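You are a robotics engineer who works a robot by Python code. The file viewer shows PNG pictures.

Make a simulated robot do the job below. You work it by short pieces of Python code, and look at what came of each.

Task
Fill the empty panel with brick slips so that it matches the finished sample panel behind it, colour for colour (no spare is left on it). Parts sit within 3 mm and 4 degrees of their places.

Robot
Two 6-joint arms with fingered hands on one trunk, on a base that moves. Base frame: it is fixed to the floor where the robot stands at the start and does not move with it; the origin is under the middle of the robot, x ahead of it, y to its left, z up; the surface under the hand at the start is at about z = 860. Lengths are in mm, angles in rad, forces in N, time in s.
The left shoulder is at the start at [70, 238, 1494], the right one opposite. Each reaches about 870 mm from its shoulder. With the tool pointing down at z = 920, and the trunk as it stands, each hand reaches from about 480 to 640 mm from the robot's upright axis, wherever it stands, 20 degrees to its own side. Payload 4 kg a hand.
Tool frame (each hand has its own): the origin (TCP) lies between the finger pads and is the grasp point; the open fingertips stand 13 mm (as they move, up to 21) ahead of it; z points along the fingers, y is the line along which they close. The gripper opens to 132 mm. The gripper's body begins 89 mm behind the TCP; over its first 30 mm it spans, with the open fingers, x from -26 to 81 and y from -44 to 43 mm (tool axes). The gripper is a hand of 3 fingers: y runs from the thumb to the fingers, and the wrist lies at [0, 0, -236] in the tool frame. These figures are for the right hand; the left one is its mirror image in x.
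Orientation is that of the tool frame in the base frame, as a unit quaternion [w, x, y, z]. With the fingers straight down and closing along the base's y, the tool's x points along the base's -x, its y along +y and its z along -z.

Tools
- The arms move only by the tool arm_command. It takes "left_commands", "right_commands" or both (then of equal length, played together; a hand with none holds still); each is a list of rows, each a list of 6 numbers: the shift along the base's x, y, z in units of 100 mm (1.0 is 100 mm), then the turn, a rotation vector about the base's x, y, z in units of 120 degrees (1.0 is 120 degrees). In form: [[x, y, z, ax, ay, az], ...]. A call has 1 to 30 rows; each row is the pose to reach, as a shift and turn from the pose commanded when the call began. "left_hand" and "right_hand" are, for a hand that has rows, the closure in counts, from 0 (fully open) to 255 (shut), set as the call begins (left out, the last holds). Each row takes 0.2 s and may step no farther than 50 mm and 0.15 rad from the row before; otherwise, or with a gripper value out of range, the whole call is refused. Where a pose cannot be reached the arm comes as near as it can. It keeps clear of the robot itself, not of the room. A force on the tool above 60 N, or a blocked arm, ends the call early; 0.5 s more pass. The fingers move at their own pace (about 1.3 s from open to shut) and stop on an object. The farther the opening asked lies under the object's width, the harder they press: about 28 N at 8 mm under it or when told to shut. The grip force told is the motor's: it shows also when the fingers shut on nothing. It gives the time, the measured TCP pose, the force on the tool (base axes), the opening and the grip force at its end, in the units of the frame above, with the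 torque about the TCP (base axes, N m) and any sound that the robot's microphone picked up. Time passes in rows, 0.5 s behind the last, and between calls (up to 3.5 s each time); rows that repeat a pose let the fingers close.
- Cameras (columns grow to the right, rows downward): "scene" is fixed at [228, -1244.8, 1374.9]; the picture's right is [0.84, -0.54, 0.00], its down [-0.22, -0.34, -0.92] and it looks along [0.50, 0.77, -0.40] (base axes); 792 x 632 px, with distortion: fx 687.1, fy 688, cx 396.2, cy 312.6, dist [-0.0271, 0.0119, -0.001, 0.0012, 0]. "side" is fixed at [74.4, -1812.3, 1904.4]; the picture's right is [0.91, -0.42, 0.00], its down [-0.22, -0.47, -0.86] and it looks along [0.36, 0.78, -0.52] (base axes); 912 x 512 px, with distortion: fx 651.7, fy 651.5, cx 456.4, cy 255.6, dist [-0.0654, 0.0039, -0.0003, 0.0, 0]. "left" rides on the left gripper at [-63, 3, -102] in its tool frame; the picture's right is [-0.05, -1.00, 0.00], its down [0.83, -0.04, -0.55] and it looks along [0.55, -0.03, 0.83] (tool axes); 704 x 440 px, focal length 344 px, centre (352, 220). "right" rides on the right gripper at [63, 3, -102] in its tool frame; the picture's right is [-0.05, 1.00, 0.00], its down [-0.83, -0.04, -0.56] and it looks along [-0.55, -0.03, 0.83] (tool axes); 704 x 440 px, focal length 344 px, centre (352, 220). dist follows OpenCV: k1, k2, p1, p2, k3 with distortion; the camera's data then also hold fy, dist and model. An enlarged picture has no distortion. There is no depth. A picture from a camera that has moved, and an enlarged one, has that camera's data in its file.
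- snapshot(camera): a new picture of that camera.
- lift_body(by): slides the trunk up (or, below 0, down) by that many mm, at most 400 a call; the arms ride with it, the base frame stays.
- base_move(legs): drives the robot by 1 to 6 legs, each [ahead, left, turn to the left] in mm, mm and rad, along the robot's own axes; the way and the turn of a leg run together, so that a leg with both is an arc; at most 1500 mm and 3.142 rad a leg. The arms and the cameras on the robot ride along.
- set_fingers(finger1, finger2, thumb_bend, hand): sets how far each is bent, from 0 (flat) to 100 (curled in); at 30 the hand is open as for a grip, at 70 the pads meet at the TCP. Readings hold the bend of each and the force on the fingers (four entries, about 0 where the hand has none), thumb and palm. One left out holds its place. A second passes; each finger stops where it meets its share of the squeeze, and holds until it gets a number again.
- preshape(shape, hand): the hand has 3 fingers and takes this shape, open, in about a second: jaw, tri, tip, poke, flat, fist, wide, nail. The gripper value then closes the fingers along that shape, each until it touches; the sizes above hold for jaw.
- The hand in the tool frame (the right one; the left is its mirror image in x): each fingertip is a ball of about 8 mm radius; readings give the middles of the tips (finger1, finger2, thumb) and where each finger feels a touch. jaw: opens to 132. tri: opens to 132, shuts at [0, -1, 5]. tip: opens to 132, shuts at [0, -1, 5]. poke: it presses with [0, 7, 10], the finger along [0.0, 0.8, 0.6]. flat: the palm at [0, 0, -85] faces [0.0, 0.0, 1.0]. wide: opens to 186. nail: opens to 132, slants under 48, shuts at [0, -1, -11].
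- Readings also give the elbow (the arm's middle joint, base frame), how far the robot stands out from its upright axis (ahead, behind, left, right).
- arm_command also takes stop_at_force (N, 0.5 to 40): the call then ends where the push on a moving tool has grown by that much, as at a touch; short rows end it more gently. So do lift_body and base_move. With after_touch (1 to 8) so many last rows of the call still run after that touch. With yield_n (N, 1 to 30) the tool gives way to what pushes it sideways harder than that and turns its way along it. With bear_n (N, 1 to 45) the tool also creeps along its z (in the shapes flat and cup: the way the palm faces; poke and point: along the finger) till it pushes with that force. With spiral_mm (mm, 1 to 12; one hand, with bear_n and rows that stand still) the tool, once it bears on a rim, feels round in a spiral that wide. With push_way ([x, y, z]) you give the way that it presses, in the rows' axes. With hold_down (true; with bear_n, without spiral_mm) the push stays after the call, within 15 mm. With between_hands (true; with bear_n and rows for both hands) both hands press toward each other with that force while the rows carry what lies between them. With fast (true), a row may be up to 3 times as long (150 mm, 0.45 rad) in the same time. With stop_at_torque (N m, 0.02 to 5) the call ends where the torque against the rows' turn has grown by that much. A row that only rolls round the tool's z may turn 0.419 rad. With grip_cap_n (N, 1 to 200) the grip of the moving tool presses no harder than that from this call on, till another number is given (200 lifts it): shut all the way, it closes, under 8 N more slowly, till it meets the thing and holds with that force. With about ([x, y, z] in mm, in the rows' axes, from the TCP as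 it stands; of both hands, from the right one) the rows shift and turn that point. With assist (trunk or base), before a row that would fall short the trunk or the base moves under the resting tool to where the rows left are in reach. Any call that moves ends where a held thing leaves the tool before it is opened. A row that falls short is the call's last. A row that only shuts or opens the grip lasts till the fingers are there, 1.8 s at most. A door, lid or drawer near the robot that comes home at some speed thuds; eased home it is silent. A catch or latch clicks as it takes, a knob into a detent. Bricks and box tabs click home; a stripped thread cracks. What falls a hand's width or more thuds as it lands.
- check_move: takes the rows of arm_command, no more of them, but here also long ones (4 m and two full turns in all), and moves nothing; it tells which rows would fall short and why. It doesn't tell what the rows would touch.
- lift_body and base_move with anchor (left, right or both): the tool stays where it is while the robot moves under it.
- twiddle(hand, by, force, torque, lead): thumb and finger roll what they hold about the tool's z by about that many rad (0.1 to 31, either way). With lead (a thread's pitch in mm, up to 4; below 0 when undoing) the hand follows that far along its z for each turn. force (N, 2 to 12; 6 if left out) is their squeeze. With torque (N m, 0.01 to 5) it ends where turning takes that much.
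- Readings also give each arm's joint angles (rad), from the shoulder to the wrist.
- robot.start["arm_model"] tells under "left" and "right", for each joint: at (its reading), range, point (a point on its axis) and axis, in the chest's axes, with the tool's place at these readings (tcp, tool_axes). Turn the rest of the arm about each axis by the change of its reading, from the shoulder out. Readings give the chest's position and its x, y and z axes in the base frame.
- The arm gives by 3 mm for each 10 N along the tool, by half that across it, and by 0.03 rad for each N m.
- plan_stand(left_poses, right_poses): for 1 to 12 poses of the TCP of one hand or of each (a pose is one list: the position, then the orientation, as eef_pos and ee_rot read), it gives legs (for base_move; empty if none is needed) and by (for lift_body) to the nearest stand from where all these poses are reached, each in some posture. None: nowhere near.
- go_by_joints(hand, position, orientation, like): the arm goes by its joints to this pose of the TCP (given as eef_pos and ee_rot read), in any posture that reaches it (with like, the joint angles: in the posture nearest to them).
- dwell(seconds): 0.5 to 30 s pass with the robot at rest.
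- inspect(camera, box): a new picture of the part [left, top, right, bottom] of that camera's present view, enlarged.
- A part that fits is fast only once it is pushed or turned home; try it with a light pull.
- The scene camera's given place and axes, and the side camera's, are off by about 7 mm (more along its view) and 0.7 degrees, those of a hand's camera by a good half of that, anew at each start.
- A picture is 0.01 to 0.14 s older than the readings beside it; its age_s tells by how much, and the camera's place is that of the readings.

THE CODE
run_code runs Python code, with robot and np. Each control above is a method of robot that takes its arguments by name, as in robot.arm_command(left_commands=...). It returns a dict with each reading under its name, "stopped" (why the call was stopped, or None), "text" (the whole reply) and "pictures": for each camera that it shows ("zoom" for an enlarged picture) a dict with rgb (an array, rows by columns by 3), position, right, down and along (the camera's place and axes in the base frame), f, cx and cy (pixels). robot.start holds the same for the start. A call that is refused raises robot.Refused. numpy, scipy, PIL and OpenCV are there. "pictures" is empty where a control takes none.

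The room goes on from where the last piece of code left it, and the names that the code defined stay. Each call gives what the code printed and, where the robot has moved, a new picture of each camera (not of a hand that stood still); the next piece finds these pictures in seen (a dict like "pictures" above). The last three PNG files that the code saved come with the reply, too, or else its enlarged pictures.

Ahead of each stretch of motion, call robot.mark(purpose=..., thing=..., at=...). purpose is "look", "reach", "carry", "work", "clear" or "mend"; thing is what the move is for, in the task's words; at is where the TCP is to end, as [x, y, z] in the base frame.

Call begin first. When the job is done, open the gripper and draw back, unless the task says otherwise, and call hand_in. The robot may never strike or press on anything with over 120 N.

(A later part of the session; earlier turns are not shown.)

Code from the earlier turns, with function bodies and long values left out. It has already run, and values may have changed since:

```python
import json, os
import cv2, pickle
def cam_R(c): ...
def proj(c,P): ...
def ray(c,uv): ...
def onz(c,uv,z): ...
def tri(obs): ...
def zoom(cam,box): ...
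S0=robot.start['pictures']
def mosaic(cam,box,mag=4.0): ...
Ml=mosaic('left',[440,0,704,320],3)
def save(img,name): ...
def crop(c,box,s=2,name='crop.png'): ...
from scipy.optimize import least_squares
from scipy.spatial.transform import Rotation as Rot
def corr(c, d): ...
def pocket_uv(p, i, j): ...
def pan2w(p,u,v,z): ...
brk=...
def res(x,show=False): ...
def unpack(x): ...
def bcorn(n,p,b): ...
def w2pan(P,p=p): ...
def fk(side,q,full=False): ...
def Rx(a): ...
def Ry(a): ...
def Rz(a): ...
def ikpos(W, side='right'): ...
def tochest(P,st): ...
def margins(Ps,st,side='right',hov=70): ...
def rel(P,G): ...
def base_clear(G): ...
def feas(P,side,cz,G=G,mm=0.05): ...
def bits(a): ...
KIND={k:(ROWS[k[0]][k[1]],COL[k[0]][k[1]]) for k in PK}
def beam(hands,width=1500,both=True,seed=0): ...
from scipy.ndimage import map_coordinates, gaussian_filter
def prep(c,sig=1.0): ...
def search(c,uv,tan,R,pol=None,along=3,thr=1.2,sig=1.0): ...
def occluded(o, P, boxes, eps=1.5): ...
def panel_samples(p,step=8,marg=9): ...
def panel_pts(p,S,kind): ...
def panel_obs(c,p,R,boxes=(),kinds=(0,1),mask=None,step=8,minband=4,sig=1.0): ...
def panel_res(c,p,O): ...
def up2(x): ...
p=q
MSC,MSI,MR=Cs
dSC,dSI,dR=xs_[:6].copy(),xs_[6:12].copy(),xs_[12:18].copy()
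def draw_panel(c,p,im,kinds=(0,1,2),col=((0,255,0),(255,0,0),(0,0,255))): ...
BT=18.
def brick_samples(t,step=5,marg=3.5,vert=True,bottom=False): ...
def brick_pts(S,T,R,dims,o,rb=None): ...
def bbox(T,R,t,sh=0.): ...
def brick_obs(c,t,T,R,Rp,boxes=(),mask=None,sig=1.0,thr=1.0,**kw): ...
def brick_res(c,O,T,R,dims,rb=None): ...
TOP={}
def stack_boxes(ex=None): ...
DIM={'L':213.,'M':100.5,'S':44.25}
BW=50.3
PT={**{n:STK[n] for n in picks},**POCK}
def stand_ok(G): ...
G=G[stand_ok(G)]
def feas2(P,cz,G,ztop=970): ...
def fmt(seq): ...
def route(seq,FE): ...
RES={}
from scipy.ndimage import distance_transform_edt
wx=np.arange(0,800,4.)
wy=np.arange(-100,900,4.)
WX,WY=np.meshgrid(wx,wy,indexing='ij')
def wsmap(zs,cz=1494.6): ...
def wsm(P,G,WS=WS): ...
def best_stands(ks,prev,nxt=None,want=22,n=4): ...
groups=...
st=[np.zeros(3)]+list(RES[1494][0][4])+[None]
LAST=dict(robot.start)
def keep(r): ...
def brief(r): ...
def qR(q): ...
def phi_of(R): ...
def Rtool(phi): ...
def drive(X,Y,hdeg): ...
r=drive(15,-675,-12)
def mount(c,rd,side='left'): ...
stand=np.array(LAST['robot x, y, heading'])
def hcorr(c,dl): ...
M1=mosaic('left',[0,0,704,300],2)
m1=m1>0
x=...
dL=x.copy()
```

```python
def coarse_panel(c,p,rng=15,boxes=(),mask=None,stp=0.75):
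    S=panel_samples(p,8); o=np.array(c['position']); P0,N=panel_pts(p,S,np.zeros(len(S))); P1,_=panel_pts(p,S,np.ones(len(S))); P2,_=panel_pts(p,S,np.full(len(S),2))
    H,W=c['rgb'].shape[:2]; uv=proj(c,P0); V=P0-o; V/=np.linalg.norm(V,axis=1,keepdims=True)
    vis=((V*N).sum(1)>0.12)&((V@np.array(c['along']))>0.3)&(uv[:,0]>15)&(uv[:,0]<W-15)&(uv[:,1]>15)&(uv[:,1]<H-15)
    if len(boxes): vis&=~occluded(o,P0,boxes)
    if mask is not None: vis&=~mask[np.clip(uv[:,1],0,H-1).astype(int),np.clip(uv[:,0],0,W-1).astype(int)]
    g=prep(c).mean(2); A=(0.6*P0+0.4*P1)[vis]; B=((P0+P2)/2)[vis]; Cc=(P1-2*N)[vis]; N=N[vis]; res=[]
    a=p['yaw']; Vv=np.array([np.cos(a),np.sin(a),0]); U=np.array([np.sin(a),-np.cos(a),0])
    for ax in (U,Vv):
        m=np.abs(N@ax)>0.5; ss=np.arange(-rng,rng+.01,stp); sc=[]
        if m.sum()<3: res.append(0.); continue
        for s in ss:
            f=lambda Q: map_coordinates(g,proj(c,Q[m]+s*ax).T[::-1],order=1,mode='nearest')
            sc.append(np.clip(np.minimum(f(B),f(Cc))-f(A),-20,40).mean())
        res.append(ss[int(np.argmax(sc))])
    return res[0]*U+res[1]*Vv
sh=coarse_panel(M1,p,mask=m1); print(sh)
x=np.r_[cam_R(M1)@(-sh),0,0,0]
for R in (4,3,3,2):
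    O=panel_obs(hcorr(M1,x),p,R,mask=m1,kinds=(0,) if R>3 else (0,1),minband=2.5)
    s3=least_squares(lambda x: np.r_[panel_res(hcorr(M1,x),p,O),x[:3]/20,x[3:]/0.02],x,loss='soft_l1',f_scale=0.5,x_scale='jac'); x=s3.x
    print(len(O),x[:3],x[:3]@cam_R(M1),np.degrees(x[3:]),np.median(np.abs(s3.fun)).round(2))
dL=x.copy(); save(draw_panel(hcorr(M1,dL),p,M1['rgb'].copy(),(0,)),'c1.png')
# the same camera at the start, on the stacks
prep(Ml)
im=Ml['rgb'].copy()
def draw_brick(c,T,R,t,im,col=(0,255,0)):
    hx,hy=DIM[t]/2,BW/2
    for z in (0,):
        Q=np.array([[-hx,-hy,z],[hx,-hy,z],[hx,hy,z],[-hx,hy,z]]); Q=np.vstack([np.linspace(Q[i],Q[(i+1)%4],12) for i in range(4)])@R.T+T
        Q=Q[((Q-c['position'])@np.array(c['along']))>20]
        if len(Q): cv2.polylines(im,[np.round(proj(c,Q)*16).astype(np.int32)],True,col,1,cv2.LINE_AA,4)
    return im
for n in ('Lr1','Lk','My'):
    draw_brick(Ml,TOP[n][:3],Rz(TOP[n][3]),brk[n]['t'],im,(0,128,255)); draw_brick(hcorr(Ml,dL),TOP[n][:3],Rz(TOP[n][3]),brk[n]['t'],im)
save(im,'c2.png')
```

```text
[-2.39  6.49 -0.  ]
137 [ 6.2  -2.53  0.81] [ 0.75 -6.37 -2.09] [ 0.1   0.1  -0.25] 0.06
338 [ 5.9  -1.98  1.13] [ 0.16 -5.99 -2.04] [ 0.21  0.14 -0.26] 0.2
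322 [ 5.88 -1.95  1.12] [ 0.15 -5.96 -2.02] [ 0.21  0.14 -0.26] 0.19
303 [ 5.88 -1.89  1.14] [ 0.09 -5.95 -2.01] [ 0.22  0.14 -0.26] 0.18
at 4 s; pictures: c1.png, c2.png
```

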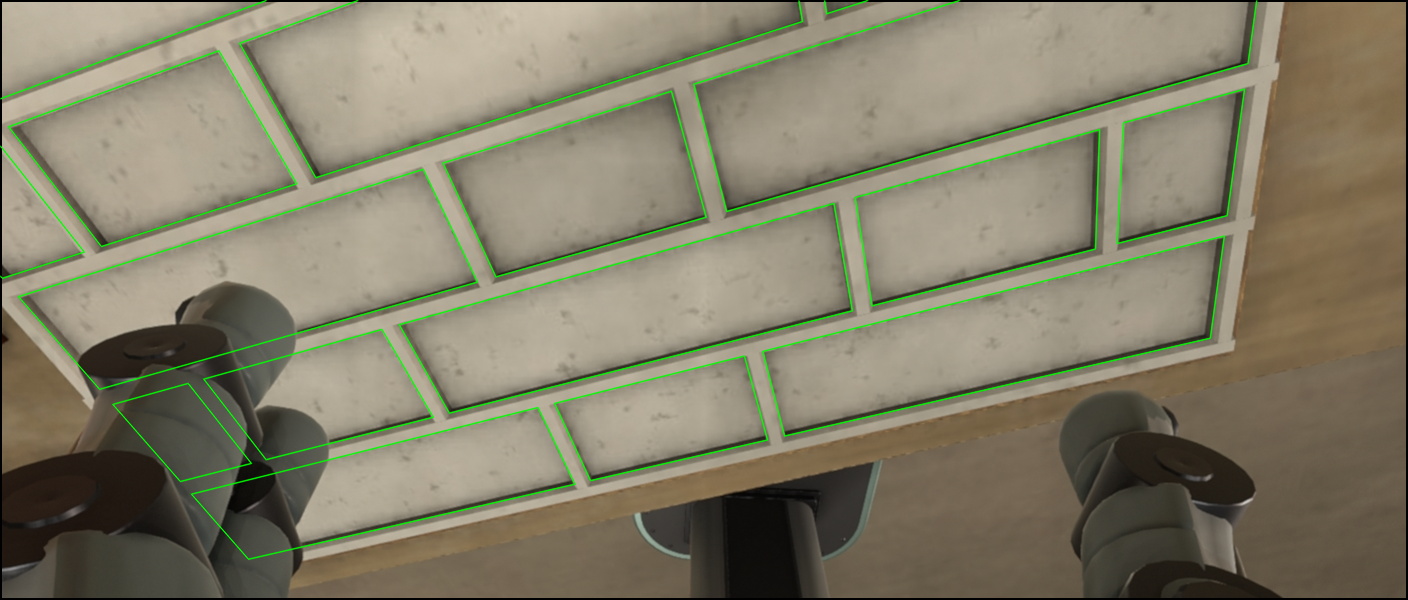

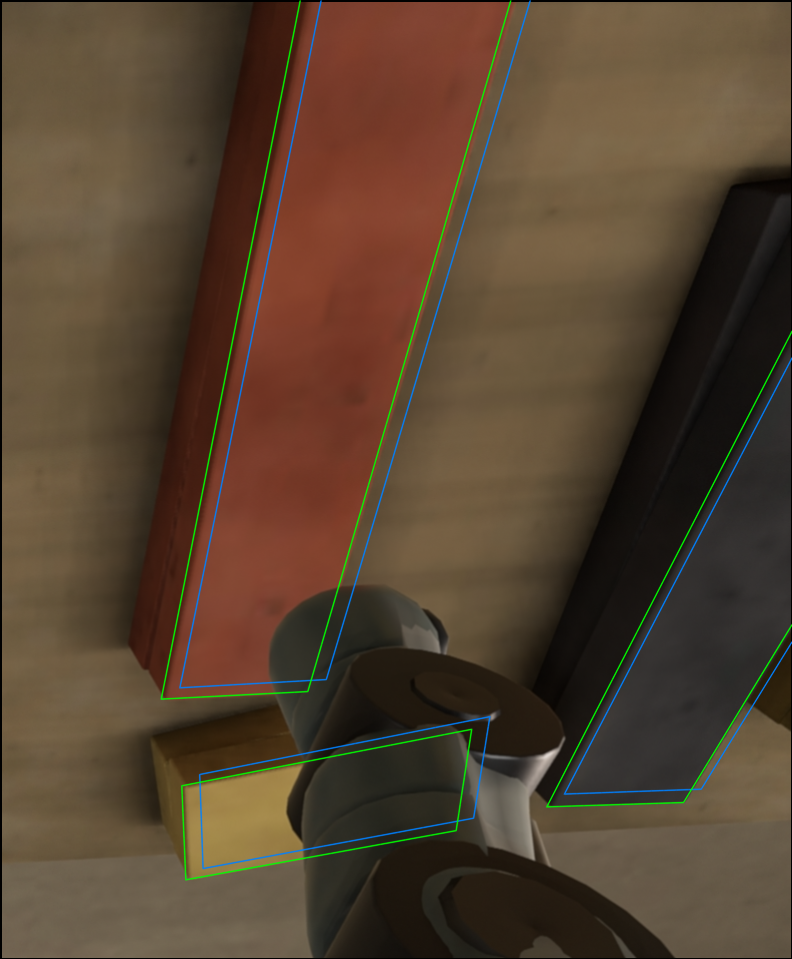

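```python
def tips_w(rd,side='left'):
    return np.array(rd[side+'_fingertips'])@qR(rd[side+'_ee_rot']).T+rd[side+'_eef_pos']
def draw_ball(c,P,r,im,col):
    o=np.array(c['position']); v=P-o; D=np.linalg.norm(v); v/=D; a=np.cross(v,[0.3,0.2,1]); a/=np.linalg.norm(a); b_=np.cross(v,a)
    t=np.linspace(0,2*np.pi,40); rr=r*D/np.sqrt(D*D-r*r); Q=P+rr*(np.outer(np.cos(t),a)+np.outer(np.sin(t),b_))
    cv2.polylines(im,[np.round(proj(c,Q)*16).astype(np.int32)],True,col,1,cv2.LINE_AA,4)
ims=[]
for box in ([70,130,210,260],[490,160,630,290]):
    a=zoom('left',box); im=a['rgb'].copy()
    for P in tips_w(LAST): draw_ball(a,P,8,im,(0,128,255)); draw_ball(hcorr(a,dL),P,8,im,(0,255,0))
    ims.append(im)
save(np.vstack(ims),'c1.png')
ims=[]
for s in ('left','right'):
    uv=proj(S0['side'],tips_w(LAST,s)).mean(0); a=corr(zoom('side',[uv[0]-76,min(uv[1]-43,425),uv[0]+76,min(uv[1]+43,511)]),dSI); im=a['rgb'].copy()
    for P in tips_w(LAST,s): draw_ball(a,P,8,im,(0,255,0))
    ims.append(im)
save(np.vstack(ims),'c2.png')
im=MSC['rgb'].copy()
for P in tips_w(robot.start,'right'): draw_ball(MSC,P,8,im,(0,255,0))
im2=MSI['rgb'].copy()
for P in tips_w(robot.start,'right'): draw_ball(MSI,P,8,im2,(0,255,0))
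save(cv2.resize(np.hstack([im[50:300,140:420],im2[210:460,200:480]]),None,fx=2.5,fy=2.5,interpolation=cv2.INTER_CUBIC),'c3.png')
```

```text
at 4 s; pictures: c1.png, c2.png, c3.png
```

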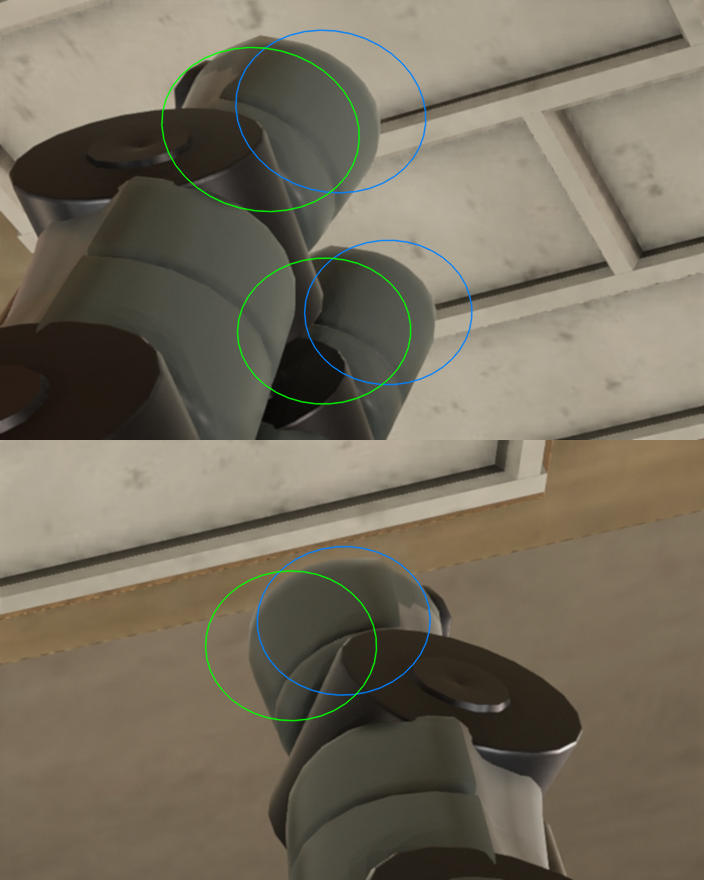

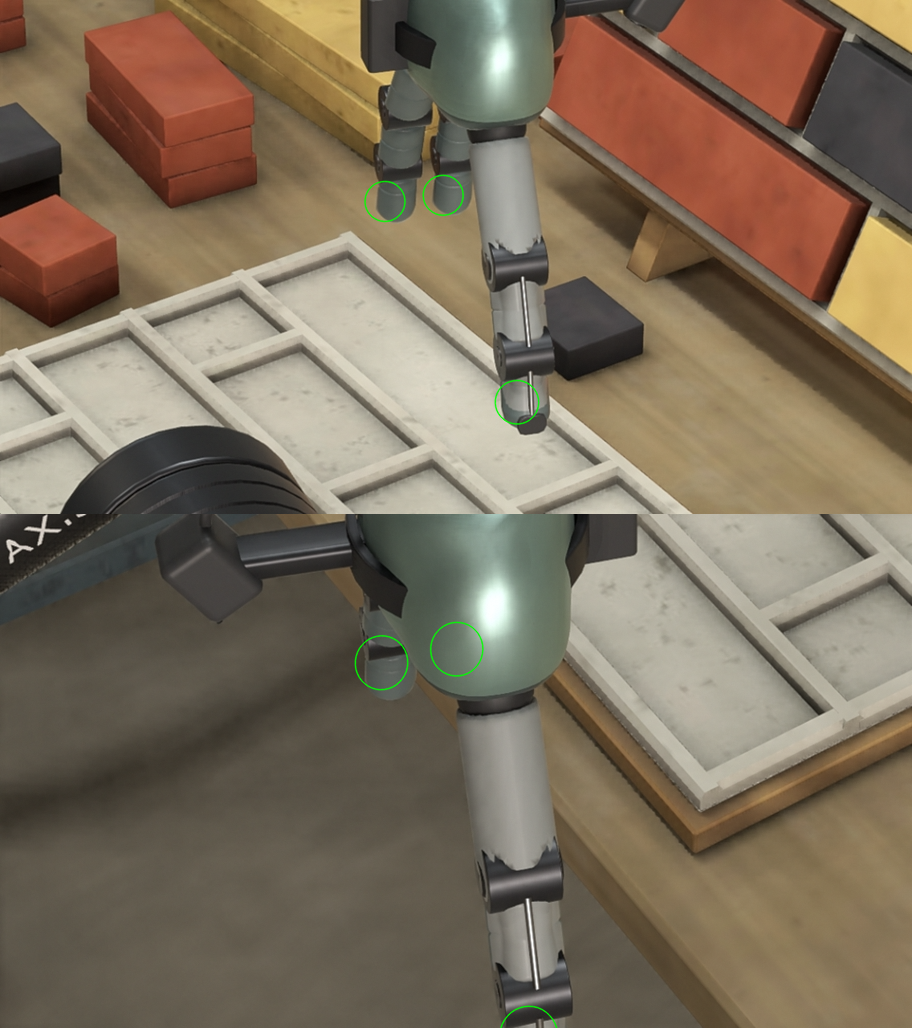

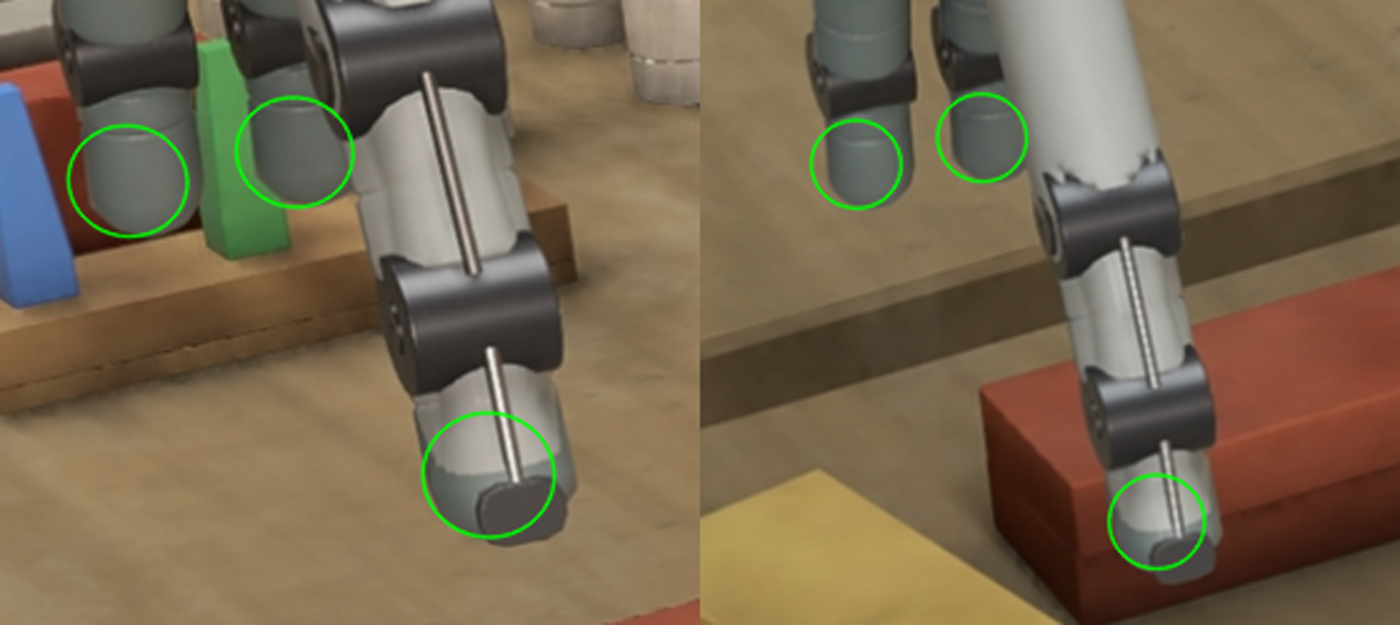

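```python
OFF=np.array([-0.7,3.4,0.3])   # robot frame = model + OFF
def smooth_path(pts,rad=40):
    pts=[np.array(q,float) for q in pts]; out=[pts[0]]
    for i in range(1,len(pts)-1):
        a,b_,c=pts[i-1],pts[i],pts[i+1]; la,lc=np.linalg.norm(a-b_),np.linalg.norm(c-b_)
        r=rad[i-1] if hasattr(rad,'__len__') else rad; ra,rc=r if hasattr(r,'__len__') else (r,r)
        ra=min(ra,la*(0.999 if i==1 else 0.5)); rc=min(rc,lc*(0.999 if i==len(pts)-2 else 0.5))
        A=b_+(a-b_)/la*ra; C=b_+(c-b_)/lc*rc
        for t in np.linspace(0,1,25): out.append((1-t)**2*A+2*t*(1-t)*b_+t*t*C)
    out.append(pts[-1]); out=np.array(out); s=np.r_[0,np.cumsum(np.linalg.norm(np.diff(out,axis=0),axis=1))]
    ss=np.linspace(0,s[-1],max(int(s[-1]*2),20)); return np.c_[[np.interp(ss,s,out[:,k]) for k in range(3)]].T,ss
def timed(pts,phi0,phi1,rad=40,vmax=46,acc=12,s_rot=(25,10),v0=4,v1=4):
    P,s=smooth_path(pts,rad); L=s[-1]; a,b_=min(s_rot[0],L*0.3),L-min(s_rot[1],L*0.3)
    f=np.clip((s-a)/(b_-a),0,1); f=0.5*f+0.5*f*f*(3-2*f); ph=phi0+(phi1-phi0)*f
    ds=s[1]; T=np.gradient(P,ds,axis=0); K=np.linalg.norm(np.gradient(T,ds,axis=0),axis=1); K=gaussian_filter(K,8)
    v=np.minimum.reduce([np.full(len(s),float(vmax)),0.138/np.maximum(np.abs(np.gradient(ph,ds)),1e-6),np.sqrt(1.3*acc/np.maximum(K,1e-6))]); v[0]=min(v[0],v0); v[-1]=min(v[-1],v1)
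    for i in range(1,len(v)): v[i]=min(v[i],np.sqrt(v[i-1]**2+2*acc*ds))
    for i in range(len(v)-2,-1,-1): v[i]=min(v[i],np.sqrt(v[i+1]**2+2*acc*ds))
    t=np.r_[0,np.cumsum(ds/((v[1:]+v[:-1])/2))]; n=int(np.ceil(t[-1])); tt=np.linspace(0,t[-1],n+1)[1:]; si=np.interp(tt,t,s)
    return np.c_[[np.interp(si,s,P[:,k]) for k in range(3)]].T, np.interp(si,s,ph), f[np.clip(np.searchsorted(s,si),0,len(s)-1)]
def to_rows(P,ph,P0,phi0,tilt=None):
    rows=[]
    for i,(q,a) in enumerate(zip(P,ph)):
        R=Rot.from_rotvec([0,0,a-phi0])
        if tilt is not None: R=Rot.from_rotvec(np.array(tilt)*min(1,(i+1)/max(1,len(P)-1)))*R
        rows.append([float(x) for x in np.r_[(q-P0)/100,R.as_rotvec()/(2*np.pi/3)]])
    return rows
PLACED={}
def world_boxes(ex=None):
    B=stack_boxes(ex)
    for k,(T,R) in PLACED.items(): B.append(bbox(T,R,KIND[k][0]))
    return B
def heights(xy,ex=None,dil=4):
    h=np.full(len(xy),860.); uv=w2pan(xy)
    h[(np.abs(uv[:,0])<300)&(np.abs(uv[:,1])<175)]=880
    h[uv[:,0]<-690]=882
    for cen,R,hf in world_boxes(ex):
        q=np.abs((xy-cen[:2])@R[:2,:2]); h=np.where((q[:,0]<hf[0]+dil)&(q[:,1]<hf[1]+dil),np.maximum(h,cen[2]+hf[2]),h)
    m=(np.abs(uv[:,0])<305+dil)&(uv[:,1]>262-dil); h[m]=np.maximum(h[m],915+np.clip(uv[m,1]-262,0,150)*2.2)
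    return h
def clearance(P,ph,gap,held=None,ex=None):
    # P in robot frame. returns the vertical clearance per row of tips / held brick / camera
    out=[]
    for q,a in zip(P-OFF,ph):
        R=Rtool(a); g=gap/2+8; z=tipz(gap)+8
        Q=[[x,y,z] for x in(-18,0,18) for y in (g-5,g+7)]+[[x,y,z] for x in(-6,6) for y in (-g+5,-g-7)]+[[-85,y,-85] for y in(-20,20)]+[[x,y,-45] for x in (-28,28) for y in (-g-25,g+25)]
        if held is not None:
            hx,hy,zb=held; Q+=[[x,y,zb] for x in np.linspace(-hx,hx,int(hx/6)+2) for y in np.linspace(-hy,hy,int(hy/6)+2)]
        W=np.array(Q)@R.T+q; out.append((W[:,2]-heights(W[:,:2],ex)).min())
    return np.array(out)
def tipz(gap):
    y=gap/2+8; return 12.7-(y-41.2)**2/(2*69.)
def cur():
    R=qR(LAST['left_ee_rot']); return np.array(LAST['left_eef_pos']),phi_of(R),R
def reach_m(P):
    st=LAST['robot x, y, heading']; cz=LAST['chest position'][2]
    return ikpos(tochest(np.array(P)+[0,0,236],(st[0],st[1],st[2],cz)),'left')
def cnt(gap): return int(round(np.clip(255*(1-gap/132.),0,255)))
P0,ph0,R0=cur(); T=TOP['Sy']; tgt=T[:3]+OFF+[0,0,7.3+35]; ph1=T[3]-np.pi/2
P,ph,f=timed([P0,tgt+[0,0,45],tgt],ph0,ph1,rad=[(150,44)])
rows=to_rows(P,ph,P0,ph0); print(len(rows),tgt,np.degrees(ph1)); print(np.c_[P,np.degrees(ph),clearance(P,ph,66),reach_m(P)['m']])
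print(robot.check_move(left_commands=rows)['text'])
```

```text
14 [ 478.76 -298.33  939.12] -3.113478834489736
[[ 629.77 -685.22 1087.49  -11.25  186.49    0.17]
 [ 622.75 -667.24 1082.68  -11.21  181.68    0.15]
 [ 611.94 -639.54 1075.28  -10.84  174.28    0.12]
 [ 597.51 -602.58 1065.41  -10.19  164.41    0.1 ]
 [ 582.16 -563.24 1054.9    -9.34  153.9     0.09]
 [ 566.8  -523.9  1044.39   -8.38  143.39    0.09]
 [ 551.45 -484.56 1033.88   -7.36  132.88    0.12]
 [ 536.09 -445.21 1023.37   -6.33  122.37    0.17]
 [ 520.79 -406.   1012.35   -5.34  111.35    0.25]
 [ 505.73 -367.43  998.97   -4.45   80.45    0.36]
 [ 492.15 -332.64  982.41   -3.74   63.89    0.47]
 [ 483.11 -309.47  964.68   -3.32   46.16    0.56]
 [ 479.22 -299.51  948.15   -3.11   67.15    0.6 ]
 [ 478.76 -298.33  939.12   -3.11   58.12    0.62]]
every row is in reach
left fingertips at the last pose, as now bent (base frame): [[494.0, -223.0, 936.0], [470.0, -221.0, 936.0], [474.0, -371.0, 937.0]]
at 4 s; pictures: scene, side
```

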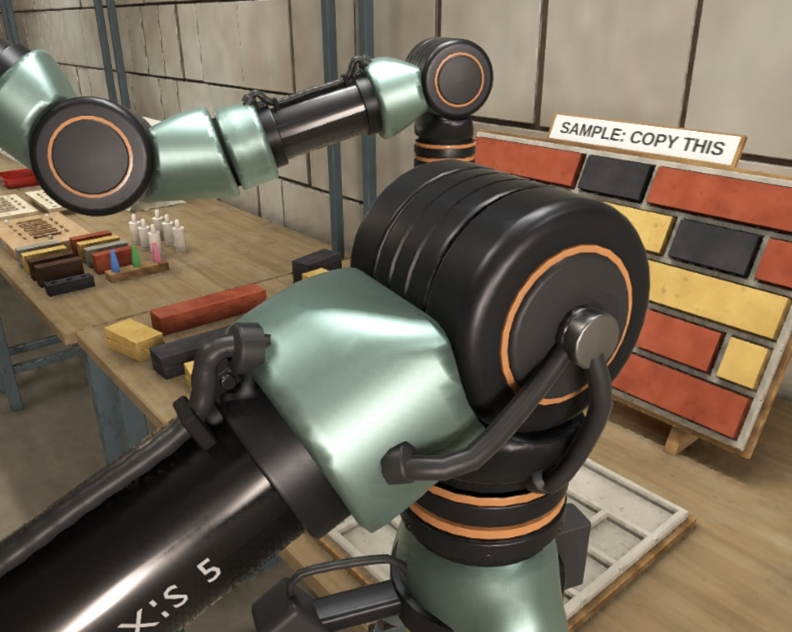

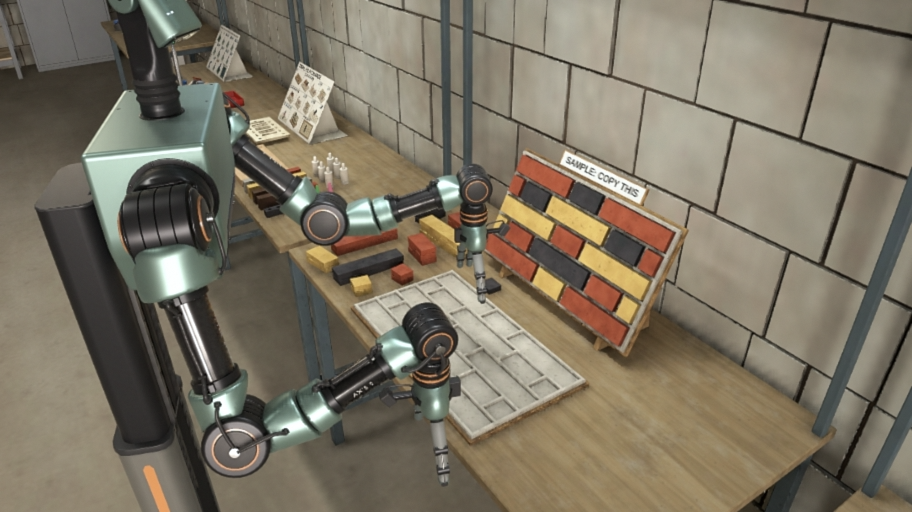

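```python
def arm(rows,gap=None,**kw):
    if gap is not None: kw['left_hand']=cnt(gap)
    r=keep(robot.arm_command(left_commands=rows,**kw)); brief(r); return r
robot.mark(purpose='reach',thing='small yellow brick slip',at=[float(v) for v in T[:3]+OFF+[0,0,7.3]])
r=arm(rows,66); print(r['text']); print(r['pictures'].keys())
```

```text
t 8.2 stop None pos [479.6, -296.8, 940.1] phi -3.21 tilt [-0.34  0.01] F [-0.1, -0.2, 0.1] T [0.01, 0.01, 0.0] gap 65.9 grip 0.0
t: 8.2
left_eef_pos: [479.6, -296.8, 940.1]
left_ee_rot: [-0.003, 0.028, 1.0, 0.0]
left_force: [-0.1, -0.2, 0.1]
left_torque: [0.01, 0.01, 0.0]
left_finger_gap: 65.9
left_grasp_force: 0.0
left_shape: jaw
left_bend: [50.0, 50.0, 50.0]
left_finger forces: [0.0, 0.0, 0.0, 0.0, 0.0, 0.0]
left_fingertips: [[-11.6, 40.6, 5.8], [11.3, 40.8, 6.0], [-0.1, -42.5, 3.9]]
left_joint angles: [-0.134, 0.733, 0.0, 1.518, 0.74, -1.401, 1.674]
left_elbow: [172.9, -270.1, 1253.8]
right_eef_pos: [366.9, -1081.7, 1064.8]
right_ee_rot: [0.001, 0.097, 0.995, 0.001]
right_force: [0.0, 0.5, -0.1]
right_torque: [-0.03, 0.01, 0.03]
right_finger_gap: 131.9
right_grasp_force: 0.1
right_shape: jaw
right_bend: [30.0, 30.0, 30.0]
right_finger forces: [0.0, 0.1, 0.0, 0.1, 0.1, 0.1]
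right_fingertips: [[11.6, 74.1, 5.1], [-11.9, 74.1, 5.2], [-0.2, -74.8, 4.5]]
right_joint angles: [0.059, 0.326, 0.0, 1.977, 0.363, -2.011, -1.429]
right_elbow: [68.2, -1055.5, 1191.8]
left joints allow a turn about the tool's z of: [4.538, -1.222]
trunk travel left (down, up): [-940.0, 0.0]
robot x, y, heading: [18.4, -698.3, -0.198]
stands out: [462.0, 247.0, 556.0, 402.0]
chest position: [22.8, -698.7, 1493.7]
chest axes: [[0.9809, -0.1946, -0.0017], [0.1946, 0.9809, -0.0005], [0.0017, 0.0002, 1.0]]
dict_keys([])
at 8 s; pictures: scene, left, side
```

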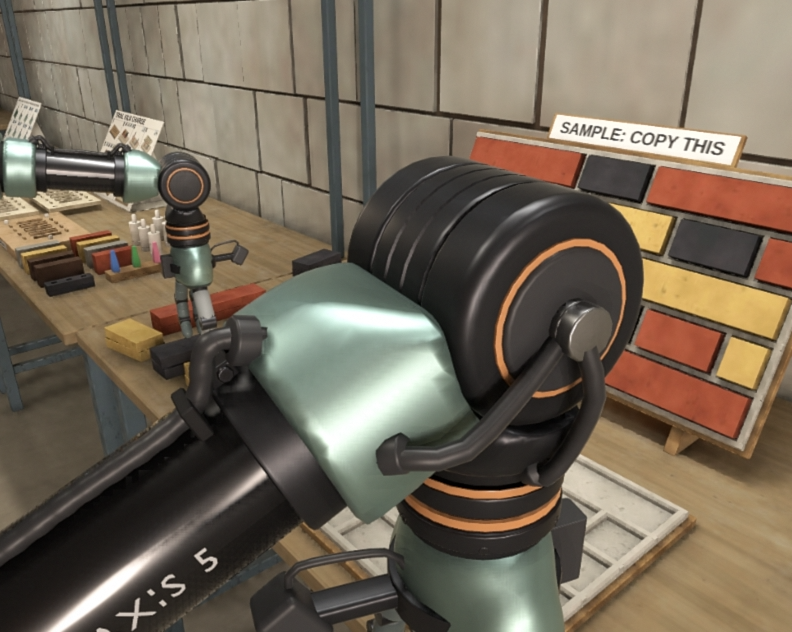

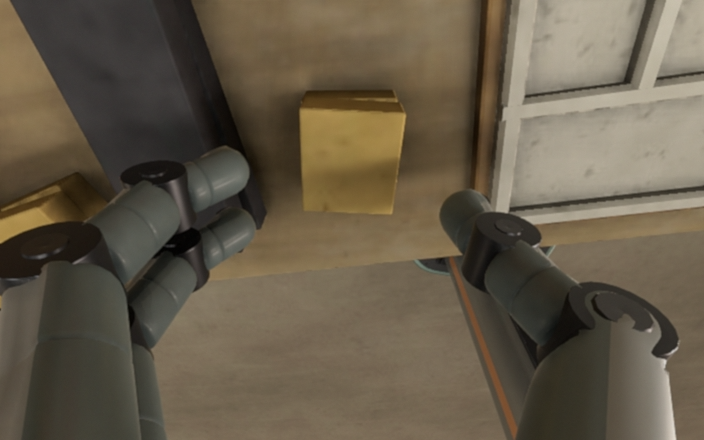

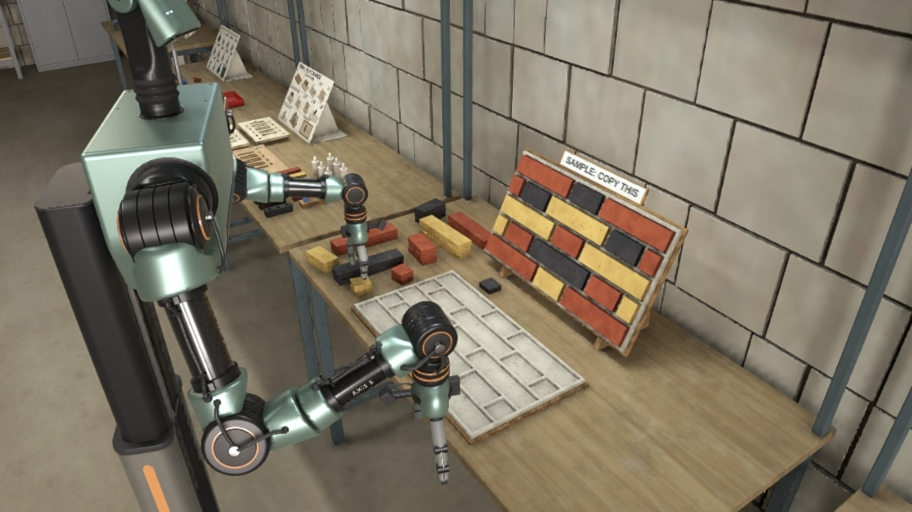

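```python
TIPZ=5.0
def tipz(gap): return TIPZ
def finger_mask(c,rd=None,grow=3.0):
    """mask of the fingers in a left-hand picture (nominal camera, fixed mount)"""
    rd=rd or LAST; tp=np.array(rd['left_fingertips']); H,W=c['rgb'].shape[:2]; m=np.zeros((H,W),np.uint8)
    ct=dict(position=CAMT,right=CAMR[0],down=CAMR[1],along=CAMR[2],f=c['f'],cx=c['cx'],cy=c['cy'])
    for t in tp:
        s=np.sign(t[1]); ch=[t,np.array([t[0],t[1]+s*4+s*(74-abs(t[1]))*0.22,t[2]-21]),np.array([t[0],s*(58+(abs(t[1])-41)*0.15),-45]),np.array([t[0],s*45,-80])]
        for (a,b_),r in zip(zip(ch[:-1],ch[1:]),(9,13,16)):
            for q in np.linspace(a,b_,8):
                D=(q-CAMT)@CAMR[2]
                if D>15: uv=proj(ct,q)[0]; cv2.circle(m,(int(uv[0]),int(uv[1])),int((r+grow)*c['f']/D*1.1),1,-1)
    return m>0
CAMR0=np.array([[-0.0524,-0.9986,0.],[0.8312,-0.0436,-0.5543],[0.5535,-0.029,0.8323]]); U_,_,V_=np.linalg.svd(CAMR0); CAMR0=U_@V_
dM=np.r_[2.5,-0.85,1.5,dL[3:]]
CAMT=np.array([-63.3,3.3,-101.7])+dM[:3]@CAMR0; CAMR=Rot.from_rotvec(dM[3:]).as_matrix().T@CAMR0
def hand_view(box=(0,0,704,275)):
    c=mosaic('left',list(box),2); prep(c); c['mask']=finger_mask(c); c['rd']=dict(LAST); return c
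def model_cam(c):
    c2=hcorr(c,dM); c2['position']=c2['position']-OFF; return c2
def fit_cam(c,bricks=(),usepanel=True,extra_boxes=(),verbose=True,sp=2.0,sr=0.006,coarse=True):
    """camera pose in the model frame, from the panel and from known slips"""
    c0=model_cam(c); x=np.zeros(6); B=world_boxes()+list(extra_boxes)
    if usepanel and coarse:
        sh=coarse_panel(c0,p,rng=5,boxes=B,mask=c['mask'],stp=0.4); x[:3]=-sh
    for R in (6,4,3,3):
        cc=corr(c0,x); O=panel_obs(cc,p,R,boxes=B,mask=c['mask'],kinds=(0,) if R>4 else (0,1),minband=3,step=5) if usepanel else np.zeros((0,10))
        Ob=[(t,T,Rb,brick_obs(cc,t,T,Rb,R+2,[b_ for b_ in B if np.linalg.norm(b_[0][:2]-T[:2])>8],c['mask'])) for t,T,Rb in bricks]
        def f(x):
            cc=corr(c0,x); r=[panel_res(cc,p,O)*np.where(O[:,4]==0,1,0.5)/0.5] if len(O) else []
            r+=[brick_res(cc,o_,T,Rb,(DIM[t],BW,BT))*np.where(o_[:,13]>0,1,0.5)/1.2 for t,T,Rb,o_ in Ob]
            return np.concatenate(r+[x[:3]/sp,x[3:]/sr])
        s=least_squares(f,x,loss='soft_l1',x_scale='jac'); x=s.x
    cov=np.linalg.inv(s.jac.T@s.jac); cc=corr(c0,x); cc['O']=O
    if verbose: print('cam',x[:3],np.degrees(x[3:]),'n',len(O),[len(o_[3]) for o_ in Ob],'med',np.median(np.abs(s.fun)).round(2),'sd',np.sqrt(np.diag(cov))[:3])
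    return cc
def overlay(cc,bricks=(),name='c1.png',panel=True):
    im=cc['rgb'].copy(); im[cc['mask']]=(im[cc['mask']]*0.8).astype(np.uint8)
    if 'O' in cc:
        for o_ in cc['O']: cv2.circle(im,(int(round(o_[5])),int(round(o_[6]))),1,(255,0,0) if o_[4] else (0,255,0),-1)
    for t,T,Rb in bricks: draw_brick(cc,T,Rb,t,im,(0,255,255))
    save(im,name)
def topb(n): return (brk[n]['t'],TOP[n][:3],Rz(TOP[n][3]))
V=hand_view(); bl=[topb('Sy'),topb('Lk')]
cc=fit_cam(V,bl); overlay(cc,bl)
print(mount(V,LAST)[0])
uv=proj(S0['side'],tips_w(LAST)).mean(0); a=corr(zoom('side',[uv[0]-76,uv[1]-50,uv[0]+76,uv[1]+36]),dSI); im=a['rgb'].copy()
for P in tips_w(LAST): draw_ball(a,P-OFF,8,im,(0,255,0))
save(cv2.resize(im[100:500,250:650],None,fx=2,fy=2,interpolation=cv2.INTER_CUBIC),'c2.png')
a=zoom('left',[150,110,550,300]); im=a['rgb'].copy(); ct=dict(position=CAMT,right=CAMR[0],down=CAMR[1],along=CAMR[2],f=a['f'],cx=a['cx'],cy=a['cy'])
for P in LAST['left_fingertips']: draw_ball(ct,np.array(P),8,im,(0,255,0))
save(cv2.resize(im,None,fx=2,fy=2,interpolation=cv2.INTER_CUBIC),'c3.png')
```

```text
cam [ 0.22  0.45 -0.47] [-0.01 -0.04 -0.01] n 51 [43, 21] med 0.31 sd [0.26 0.22 0.07]
[ -64.41    3.23 -101.29]
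at 8 s; pictures: c1.png, c2.png, c3.png
```

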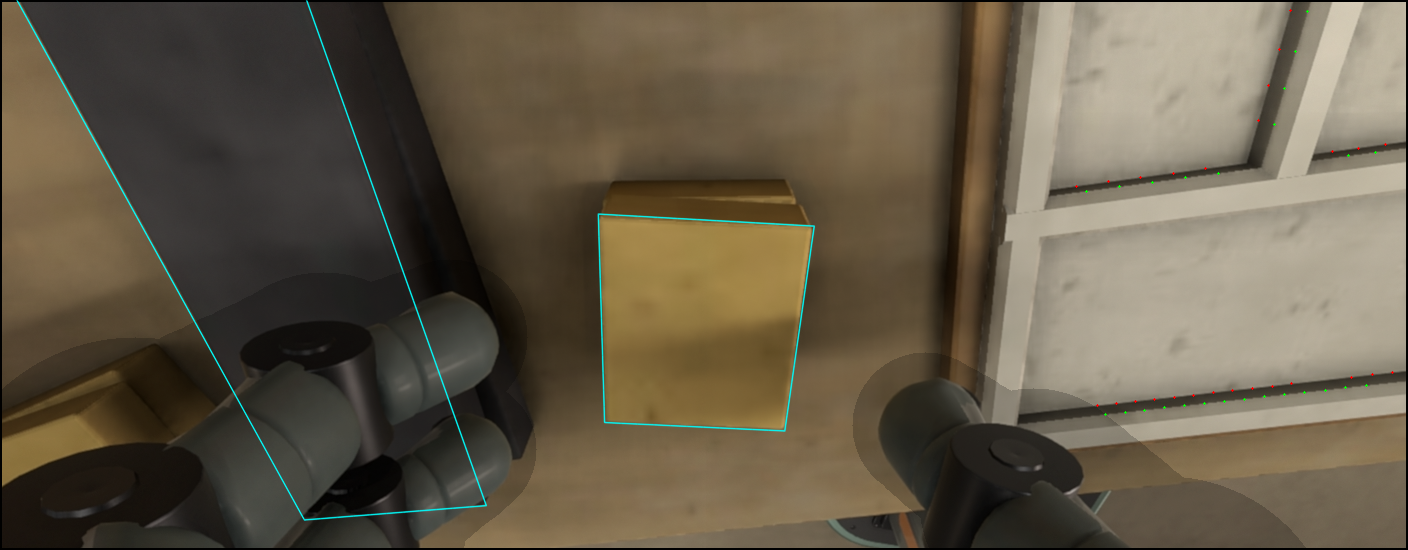

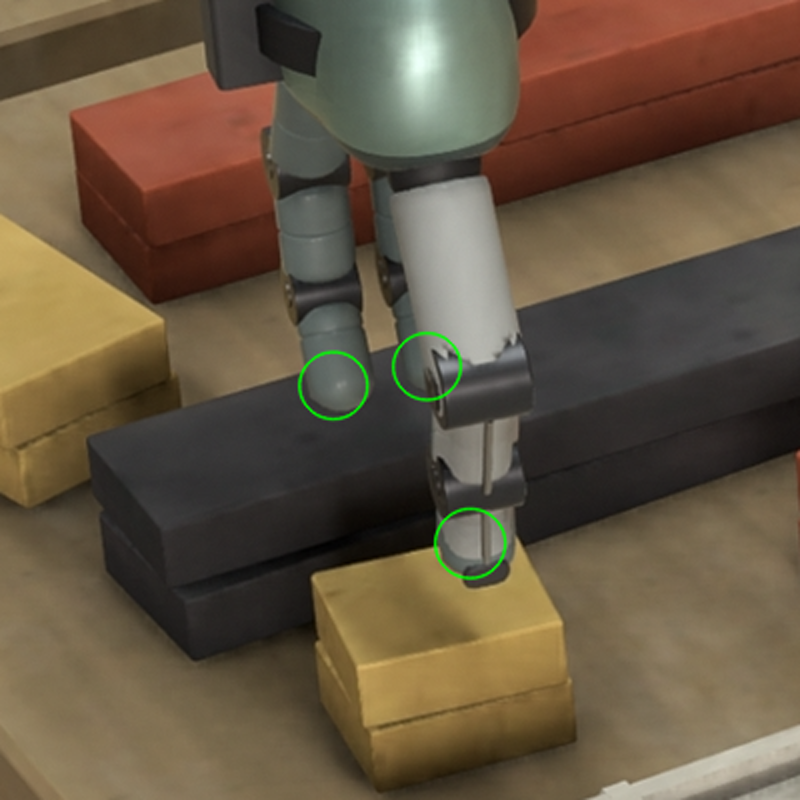

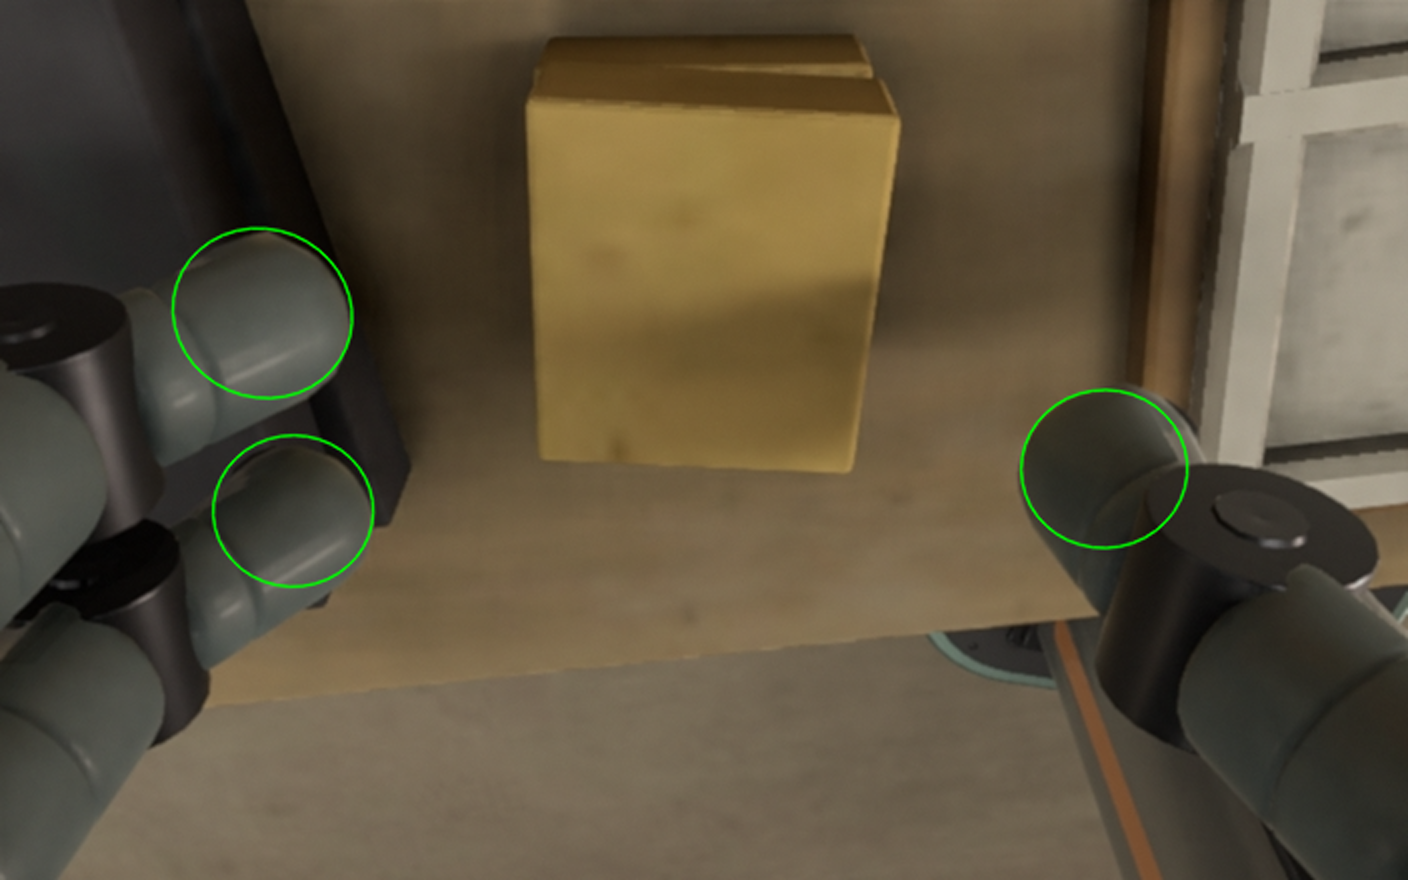

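```python
def tool_from_cam(cc):
    R=cam_R(cc).T@CAMR; return np.array(cc['position'])-R@CAMT,R
def short_rows(Pm,Rm,Pt,Rt,n=None,lead=0.55,hold=0):
    """straight fine move; the sideways part and the turn are done in the first part"""
    D=Pt-Pm; w=Rot.from_matrix(Rt@Rm.T).as_rotvec()
    n=n or max(3,int(np.ceil(np.sqrt(abs(D[2])/1.6)))); rows=[]
    for i in range(1,n+1):
        s=i/n; fz=0.5-0.5*np.cos(np.pi*s); g=min(1,s/lead); g=g*(2-g)
        rows.append([float(v) for v in np.r_[D[0]*g/100,D[1]*g/100,D[2]*fz/100,w*g/(2*np.pi/3)]])
    return rows+[rows[-1]]*hold
GY=-0.8   # middle of the pinch in tool y
def grasp_pose(T,phi,h):
    R=Rtool(phi); return np.array(T[:3])+[0,0,TIPZ-h]-R@[0,GY,0],R
def close(width,under=10):
    r=arm([[0,0,0,0,0,0]],width-under); print(r['left_fingertips'],r['left_finger forces']); return r
Pm,Rm=tool_from_cam(cc); print(Pm+OFF,np.degrees(phi_of(Rm)),np.degrees(Rm[:2,2]))
T=TOP['Sy']; Pt,Rt=grasp_pose([T[0],T[1],896.1],T[3]-np.pi/2,5.0); rows=short_rows(Pm,Rm,Pt,Rt); print(Pt+OFF,np.array(rows)*[100,100,100,120,120,120])
r=arm(rows)
r=close(44.25)
```

```text
[ 480.84 -296.46  939.27] -3.2399473722337997 [-0.39  0.  ]
[ 478.8  -297.53  896.4 ] [[ -1.05  -0.55  -2.87  -0.    -0.2    0.07]
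 [ -1.72  -0.9  -10.72  -0.    -0.33   0.11]
 [ -2.02  -1.06 -21.43  -0.    -0.39   0.13]
 [ -2.03  -1.06 -32.15  -0.    -0.39   0.13]
 [ -2.03  -1.06 -39.99  -0.    -0.39   0.13]
 [ -2.03  -1.06 -42.87  -0.    -0.39   0.13]]
t 9.7 stop None pos [476.2, -297.6, 898.1] phi -2.64 tilt [0.35 0.11] F [-0.4, -0.3, 0.3] T [-0.01, 0.03, 0.02] gap 65.9 grip 0.1
t 11.0 stop None pos [476.1, -297.4, 898.1] phi -2.64 tilt [0.35 0.11] F [-0.1, -0.2, 0.5] T [-0.02, 0.0, 0.01] gap 40.3 grip 21.8
[[-12.1, 27.5, 4.9], [11.9, 28.0, 4.7], [-0.2, -26.4, 2.9]] [10.9, 11.3, 0.0, 0.0, 22.1, 0.1]
at 11 s; pictures: scene, left, side
```

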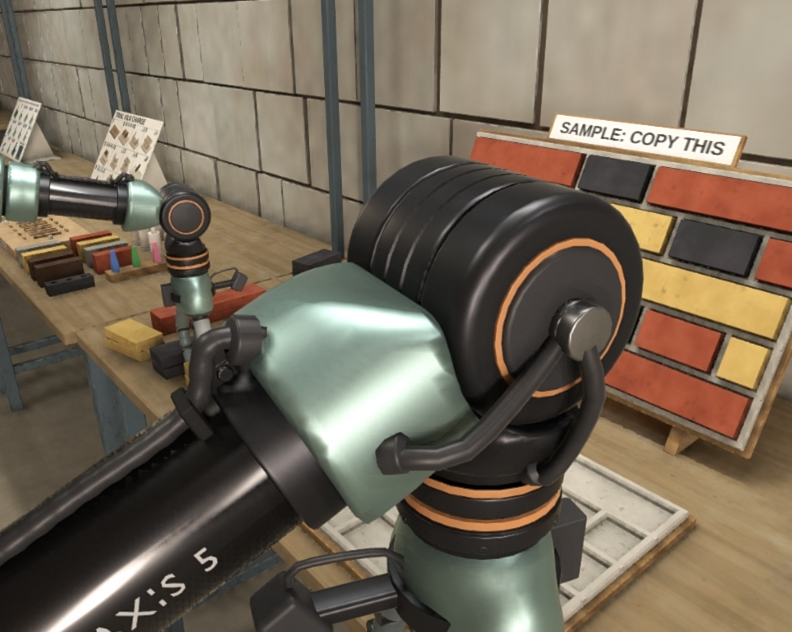

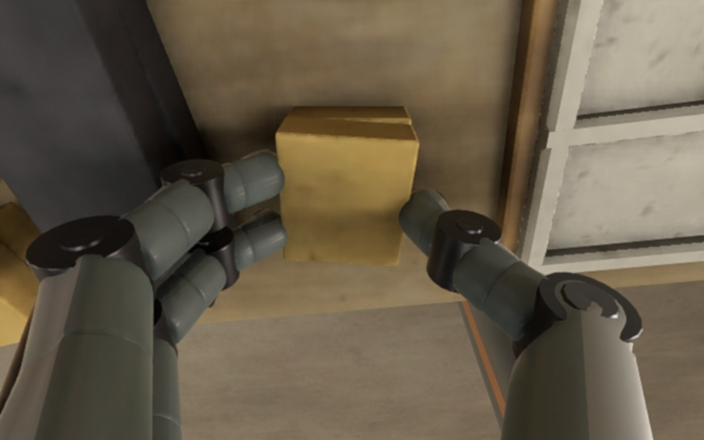

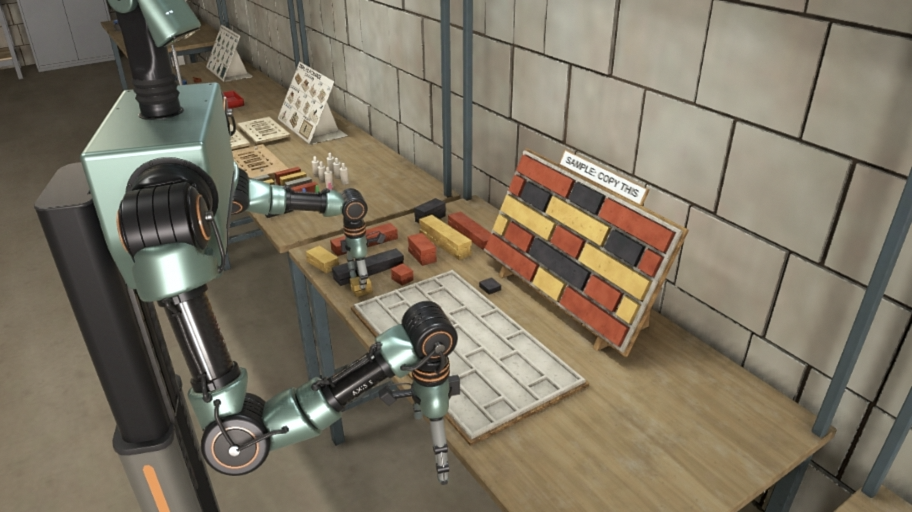

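```python
def fit_brick(cc,t,T,R,free='full',boxes=(),Rs=(10,6,4,3),prior=(3,3,2,0.03,0.03,0.05),verbose=True,vert=True,bottom=False,thr=1.0):
    """pose of one slip in the frame of cc (model frame)"""
    x=np.zeros(6); pr=np.array(prior,float)
    if free=='flat': pr[2]=0.15; pr[3:5]=0.001
    for Rp in Rs:
        Tc=T+x[:3]; Rc=Rot.from_rotvec(x[3:]).as_matrix()@R
        O=brick_obs(cc,t,Tc,Rc,Rp,boxes,cc.get('mask'),step=3,vert=vert,bottom=bottom,thr=thr)
        f=lambda x: np.r_[brick_res(cc,O,T+x[:3],Rot.from_rotvec(x[3:]).as_matrix()@R,(DIM[t],BW,BT))*np.where(O[:,13]>0,1,0.5)/0.7,x/pr]
        s=least_squares(f,x,loss='cauchy' if Rp<7 else 'soft_l1',x_scale='jac'); x=s.x
    sd=np.sqrt(np.diag(np.linalg.inv(s.jac.T@s.jac)))
    if verbose: print('slip',x[:3],np.degrees(x[3:]),'n',len(O),'med',np.median(np.abs(s.fun)).round(2),'sd',sd[:3],np.degrees(sd[3:]))
    cc['Ob']=O
    return T+x[:3],Rot.from_rotvec(x[3:]).as_matrix()@R
def cmd_pose():
    txt=robot.check_move(left_commands=[[0,0,0,0,0,0]])['text']; tp=np.array(json.loads(txt[txt.index('[['):txt.rindex(']]')+2]))
    return (tp-np.array(LAST['left_fingertips'])@qR(LAST['left_ee_rot']).T).mean(0)
V=hand_view(); V['mask']=finger_mask(V,grow=0.5); cc=fit_cam(V,[topb('Lk')]); Pm,Rm=tool_from_cam(cc)
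print('tool by camera',Pm+OFF,np.degrees(phi_of(Rm)),np.degrees(Rm[:2,2]),'cmd',cmd_pose())
Tb,Rb=fit_brick(cc,*topb('Sy')); print('slip in tool',(Tb-Pm)@Rm, 'tips in slip frame',(np.array(LAST['left_fingertips'])@Rm.T+Pm-Tb)@Rb)
overlay(cc,[('S',Tb,Rb)])
uv=proj(S0['side'],tips_w(LAST)).mean(0); a=corr(zoom('side',[uv[0]-76,uv[1]-43,uv[0]+76,uv[1]+43]),dSI); im=a['rgb'].copy()
save(cv2.resize(im[130:380,330:580],None,fx=3,fy=3,interpolation=cv2.INTER_CUBIC),'c2.png')
a=zoom('left',[220,100,480,280]); im=a['rgb'].copy(); ct=dict(position=CAMT,right=CAMR[0],down=CAMR[1],along=CAMR[2],f=a['f'],cx=a['cx'],cy=a['cy'])
for P in LAST['left_fingertips']: draw_ball(ct,np.array(P),8,im,(0,255,0))
save(cv2.resize(im,None,fx=1.5,fy=1.5,interpolation=cv2.INTER_CUBIC),'c3.png')
```

```text
cam [-0.06  1.94 -0.62] [-0.14 -0.22  0.02] n 30 [7] med 0.15 sd [0.49 0.59 0.74]
tool by camera [ 476.76 -296.45  897.33] -2.7400554628987734 [0.4  0.04] cmd [ 475.73 -297.02  897.81]
slip [-0.21  1.81 -0.77] [-0.07  0.86 -0.1 ] n 48 med 0.2 sd [0.06 0.05 0.1 ] [0.35 0.19 0.16]
slip in tool [-1.78  0.03  1.29] tips in slip frame [[ 27.57 -10.16  -3.3 ]
 [ 27.87  13.84  -3.62]
 [-26.43   1.33  -1.72]]
at 11 s; pictures: scene, side, c1.png, c2.png, c3.png
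```

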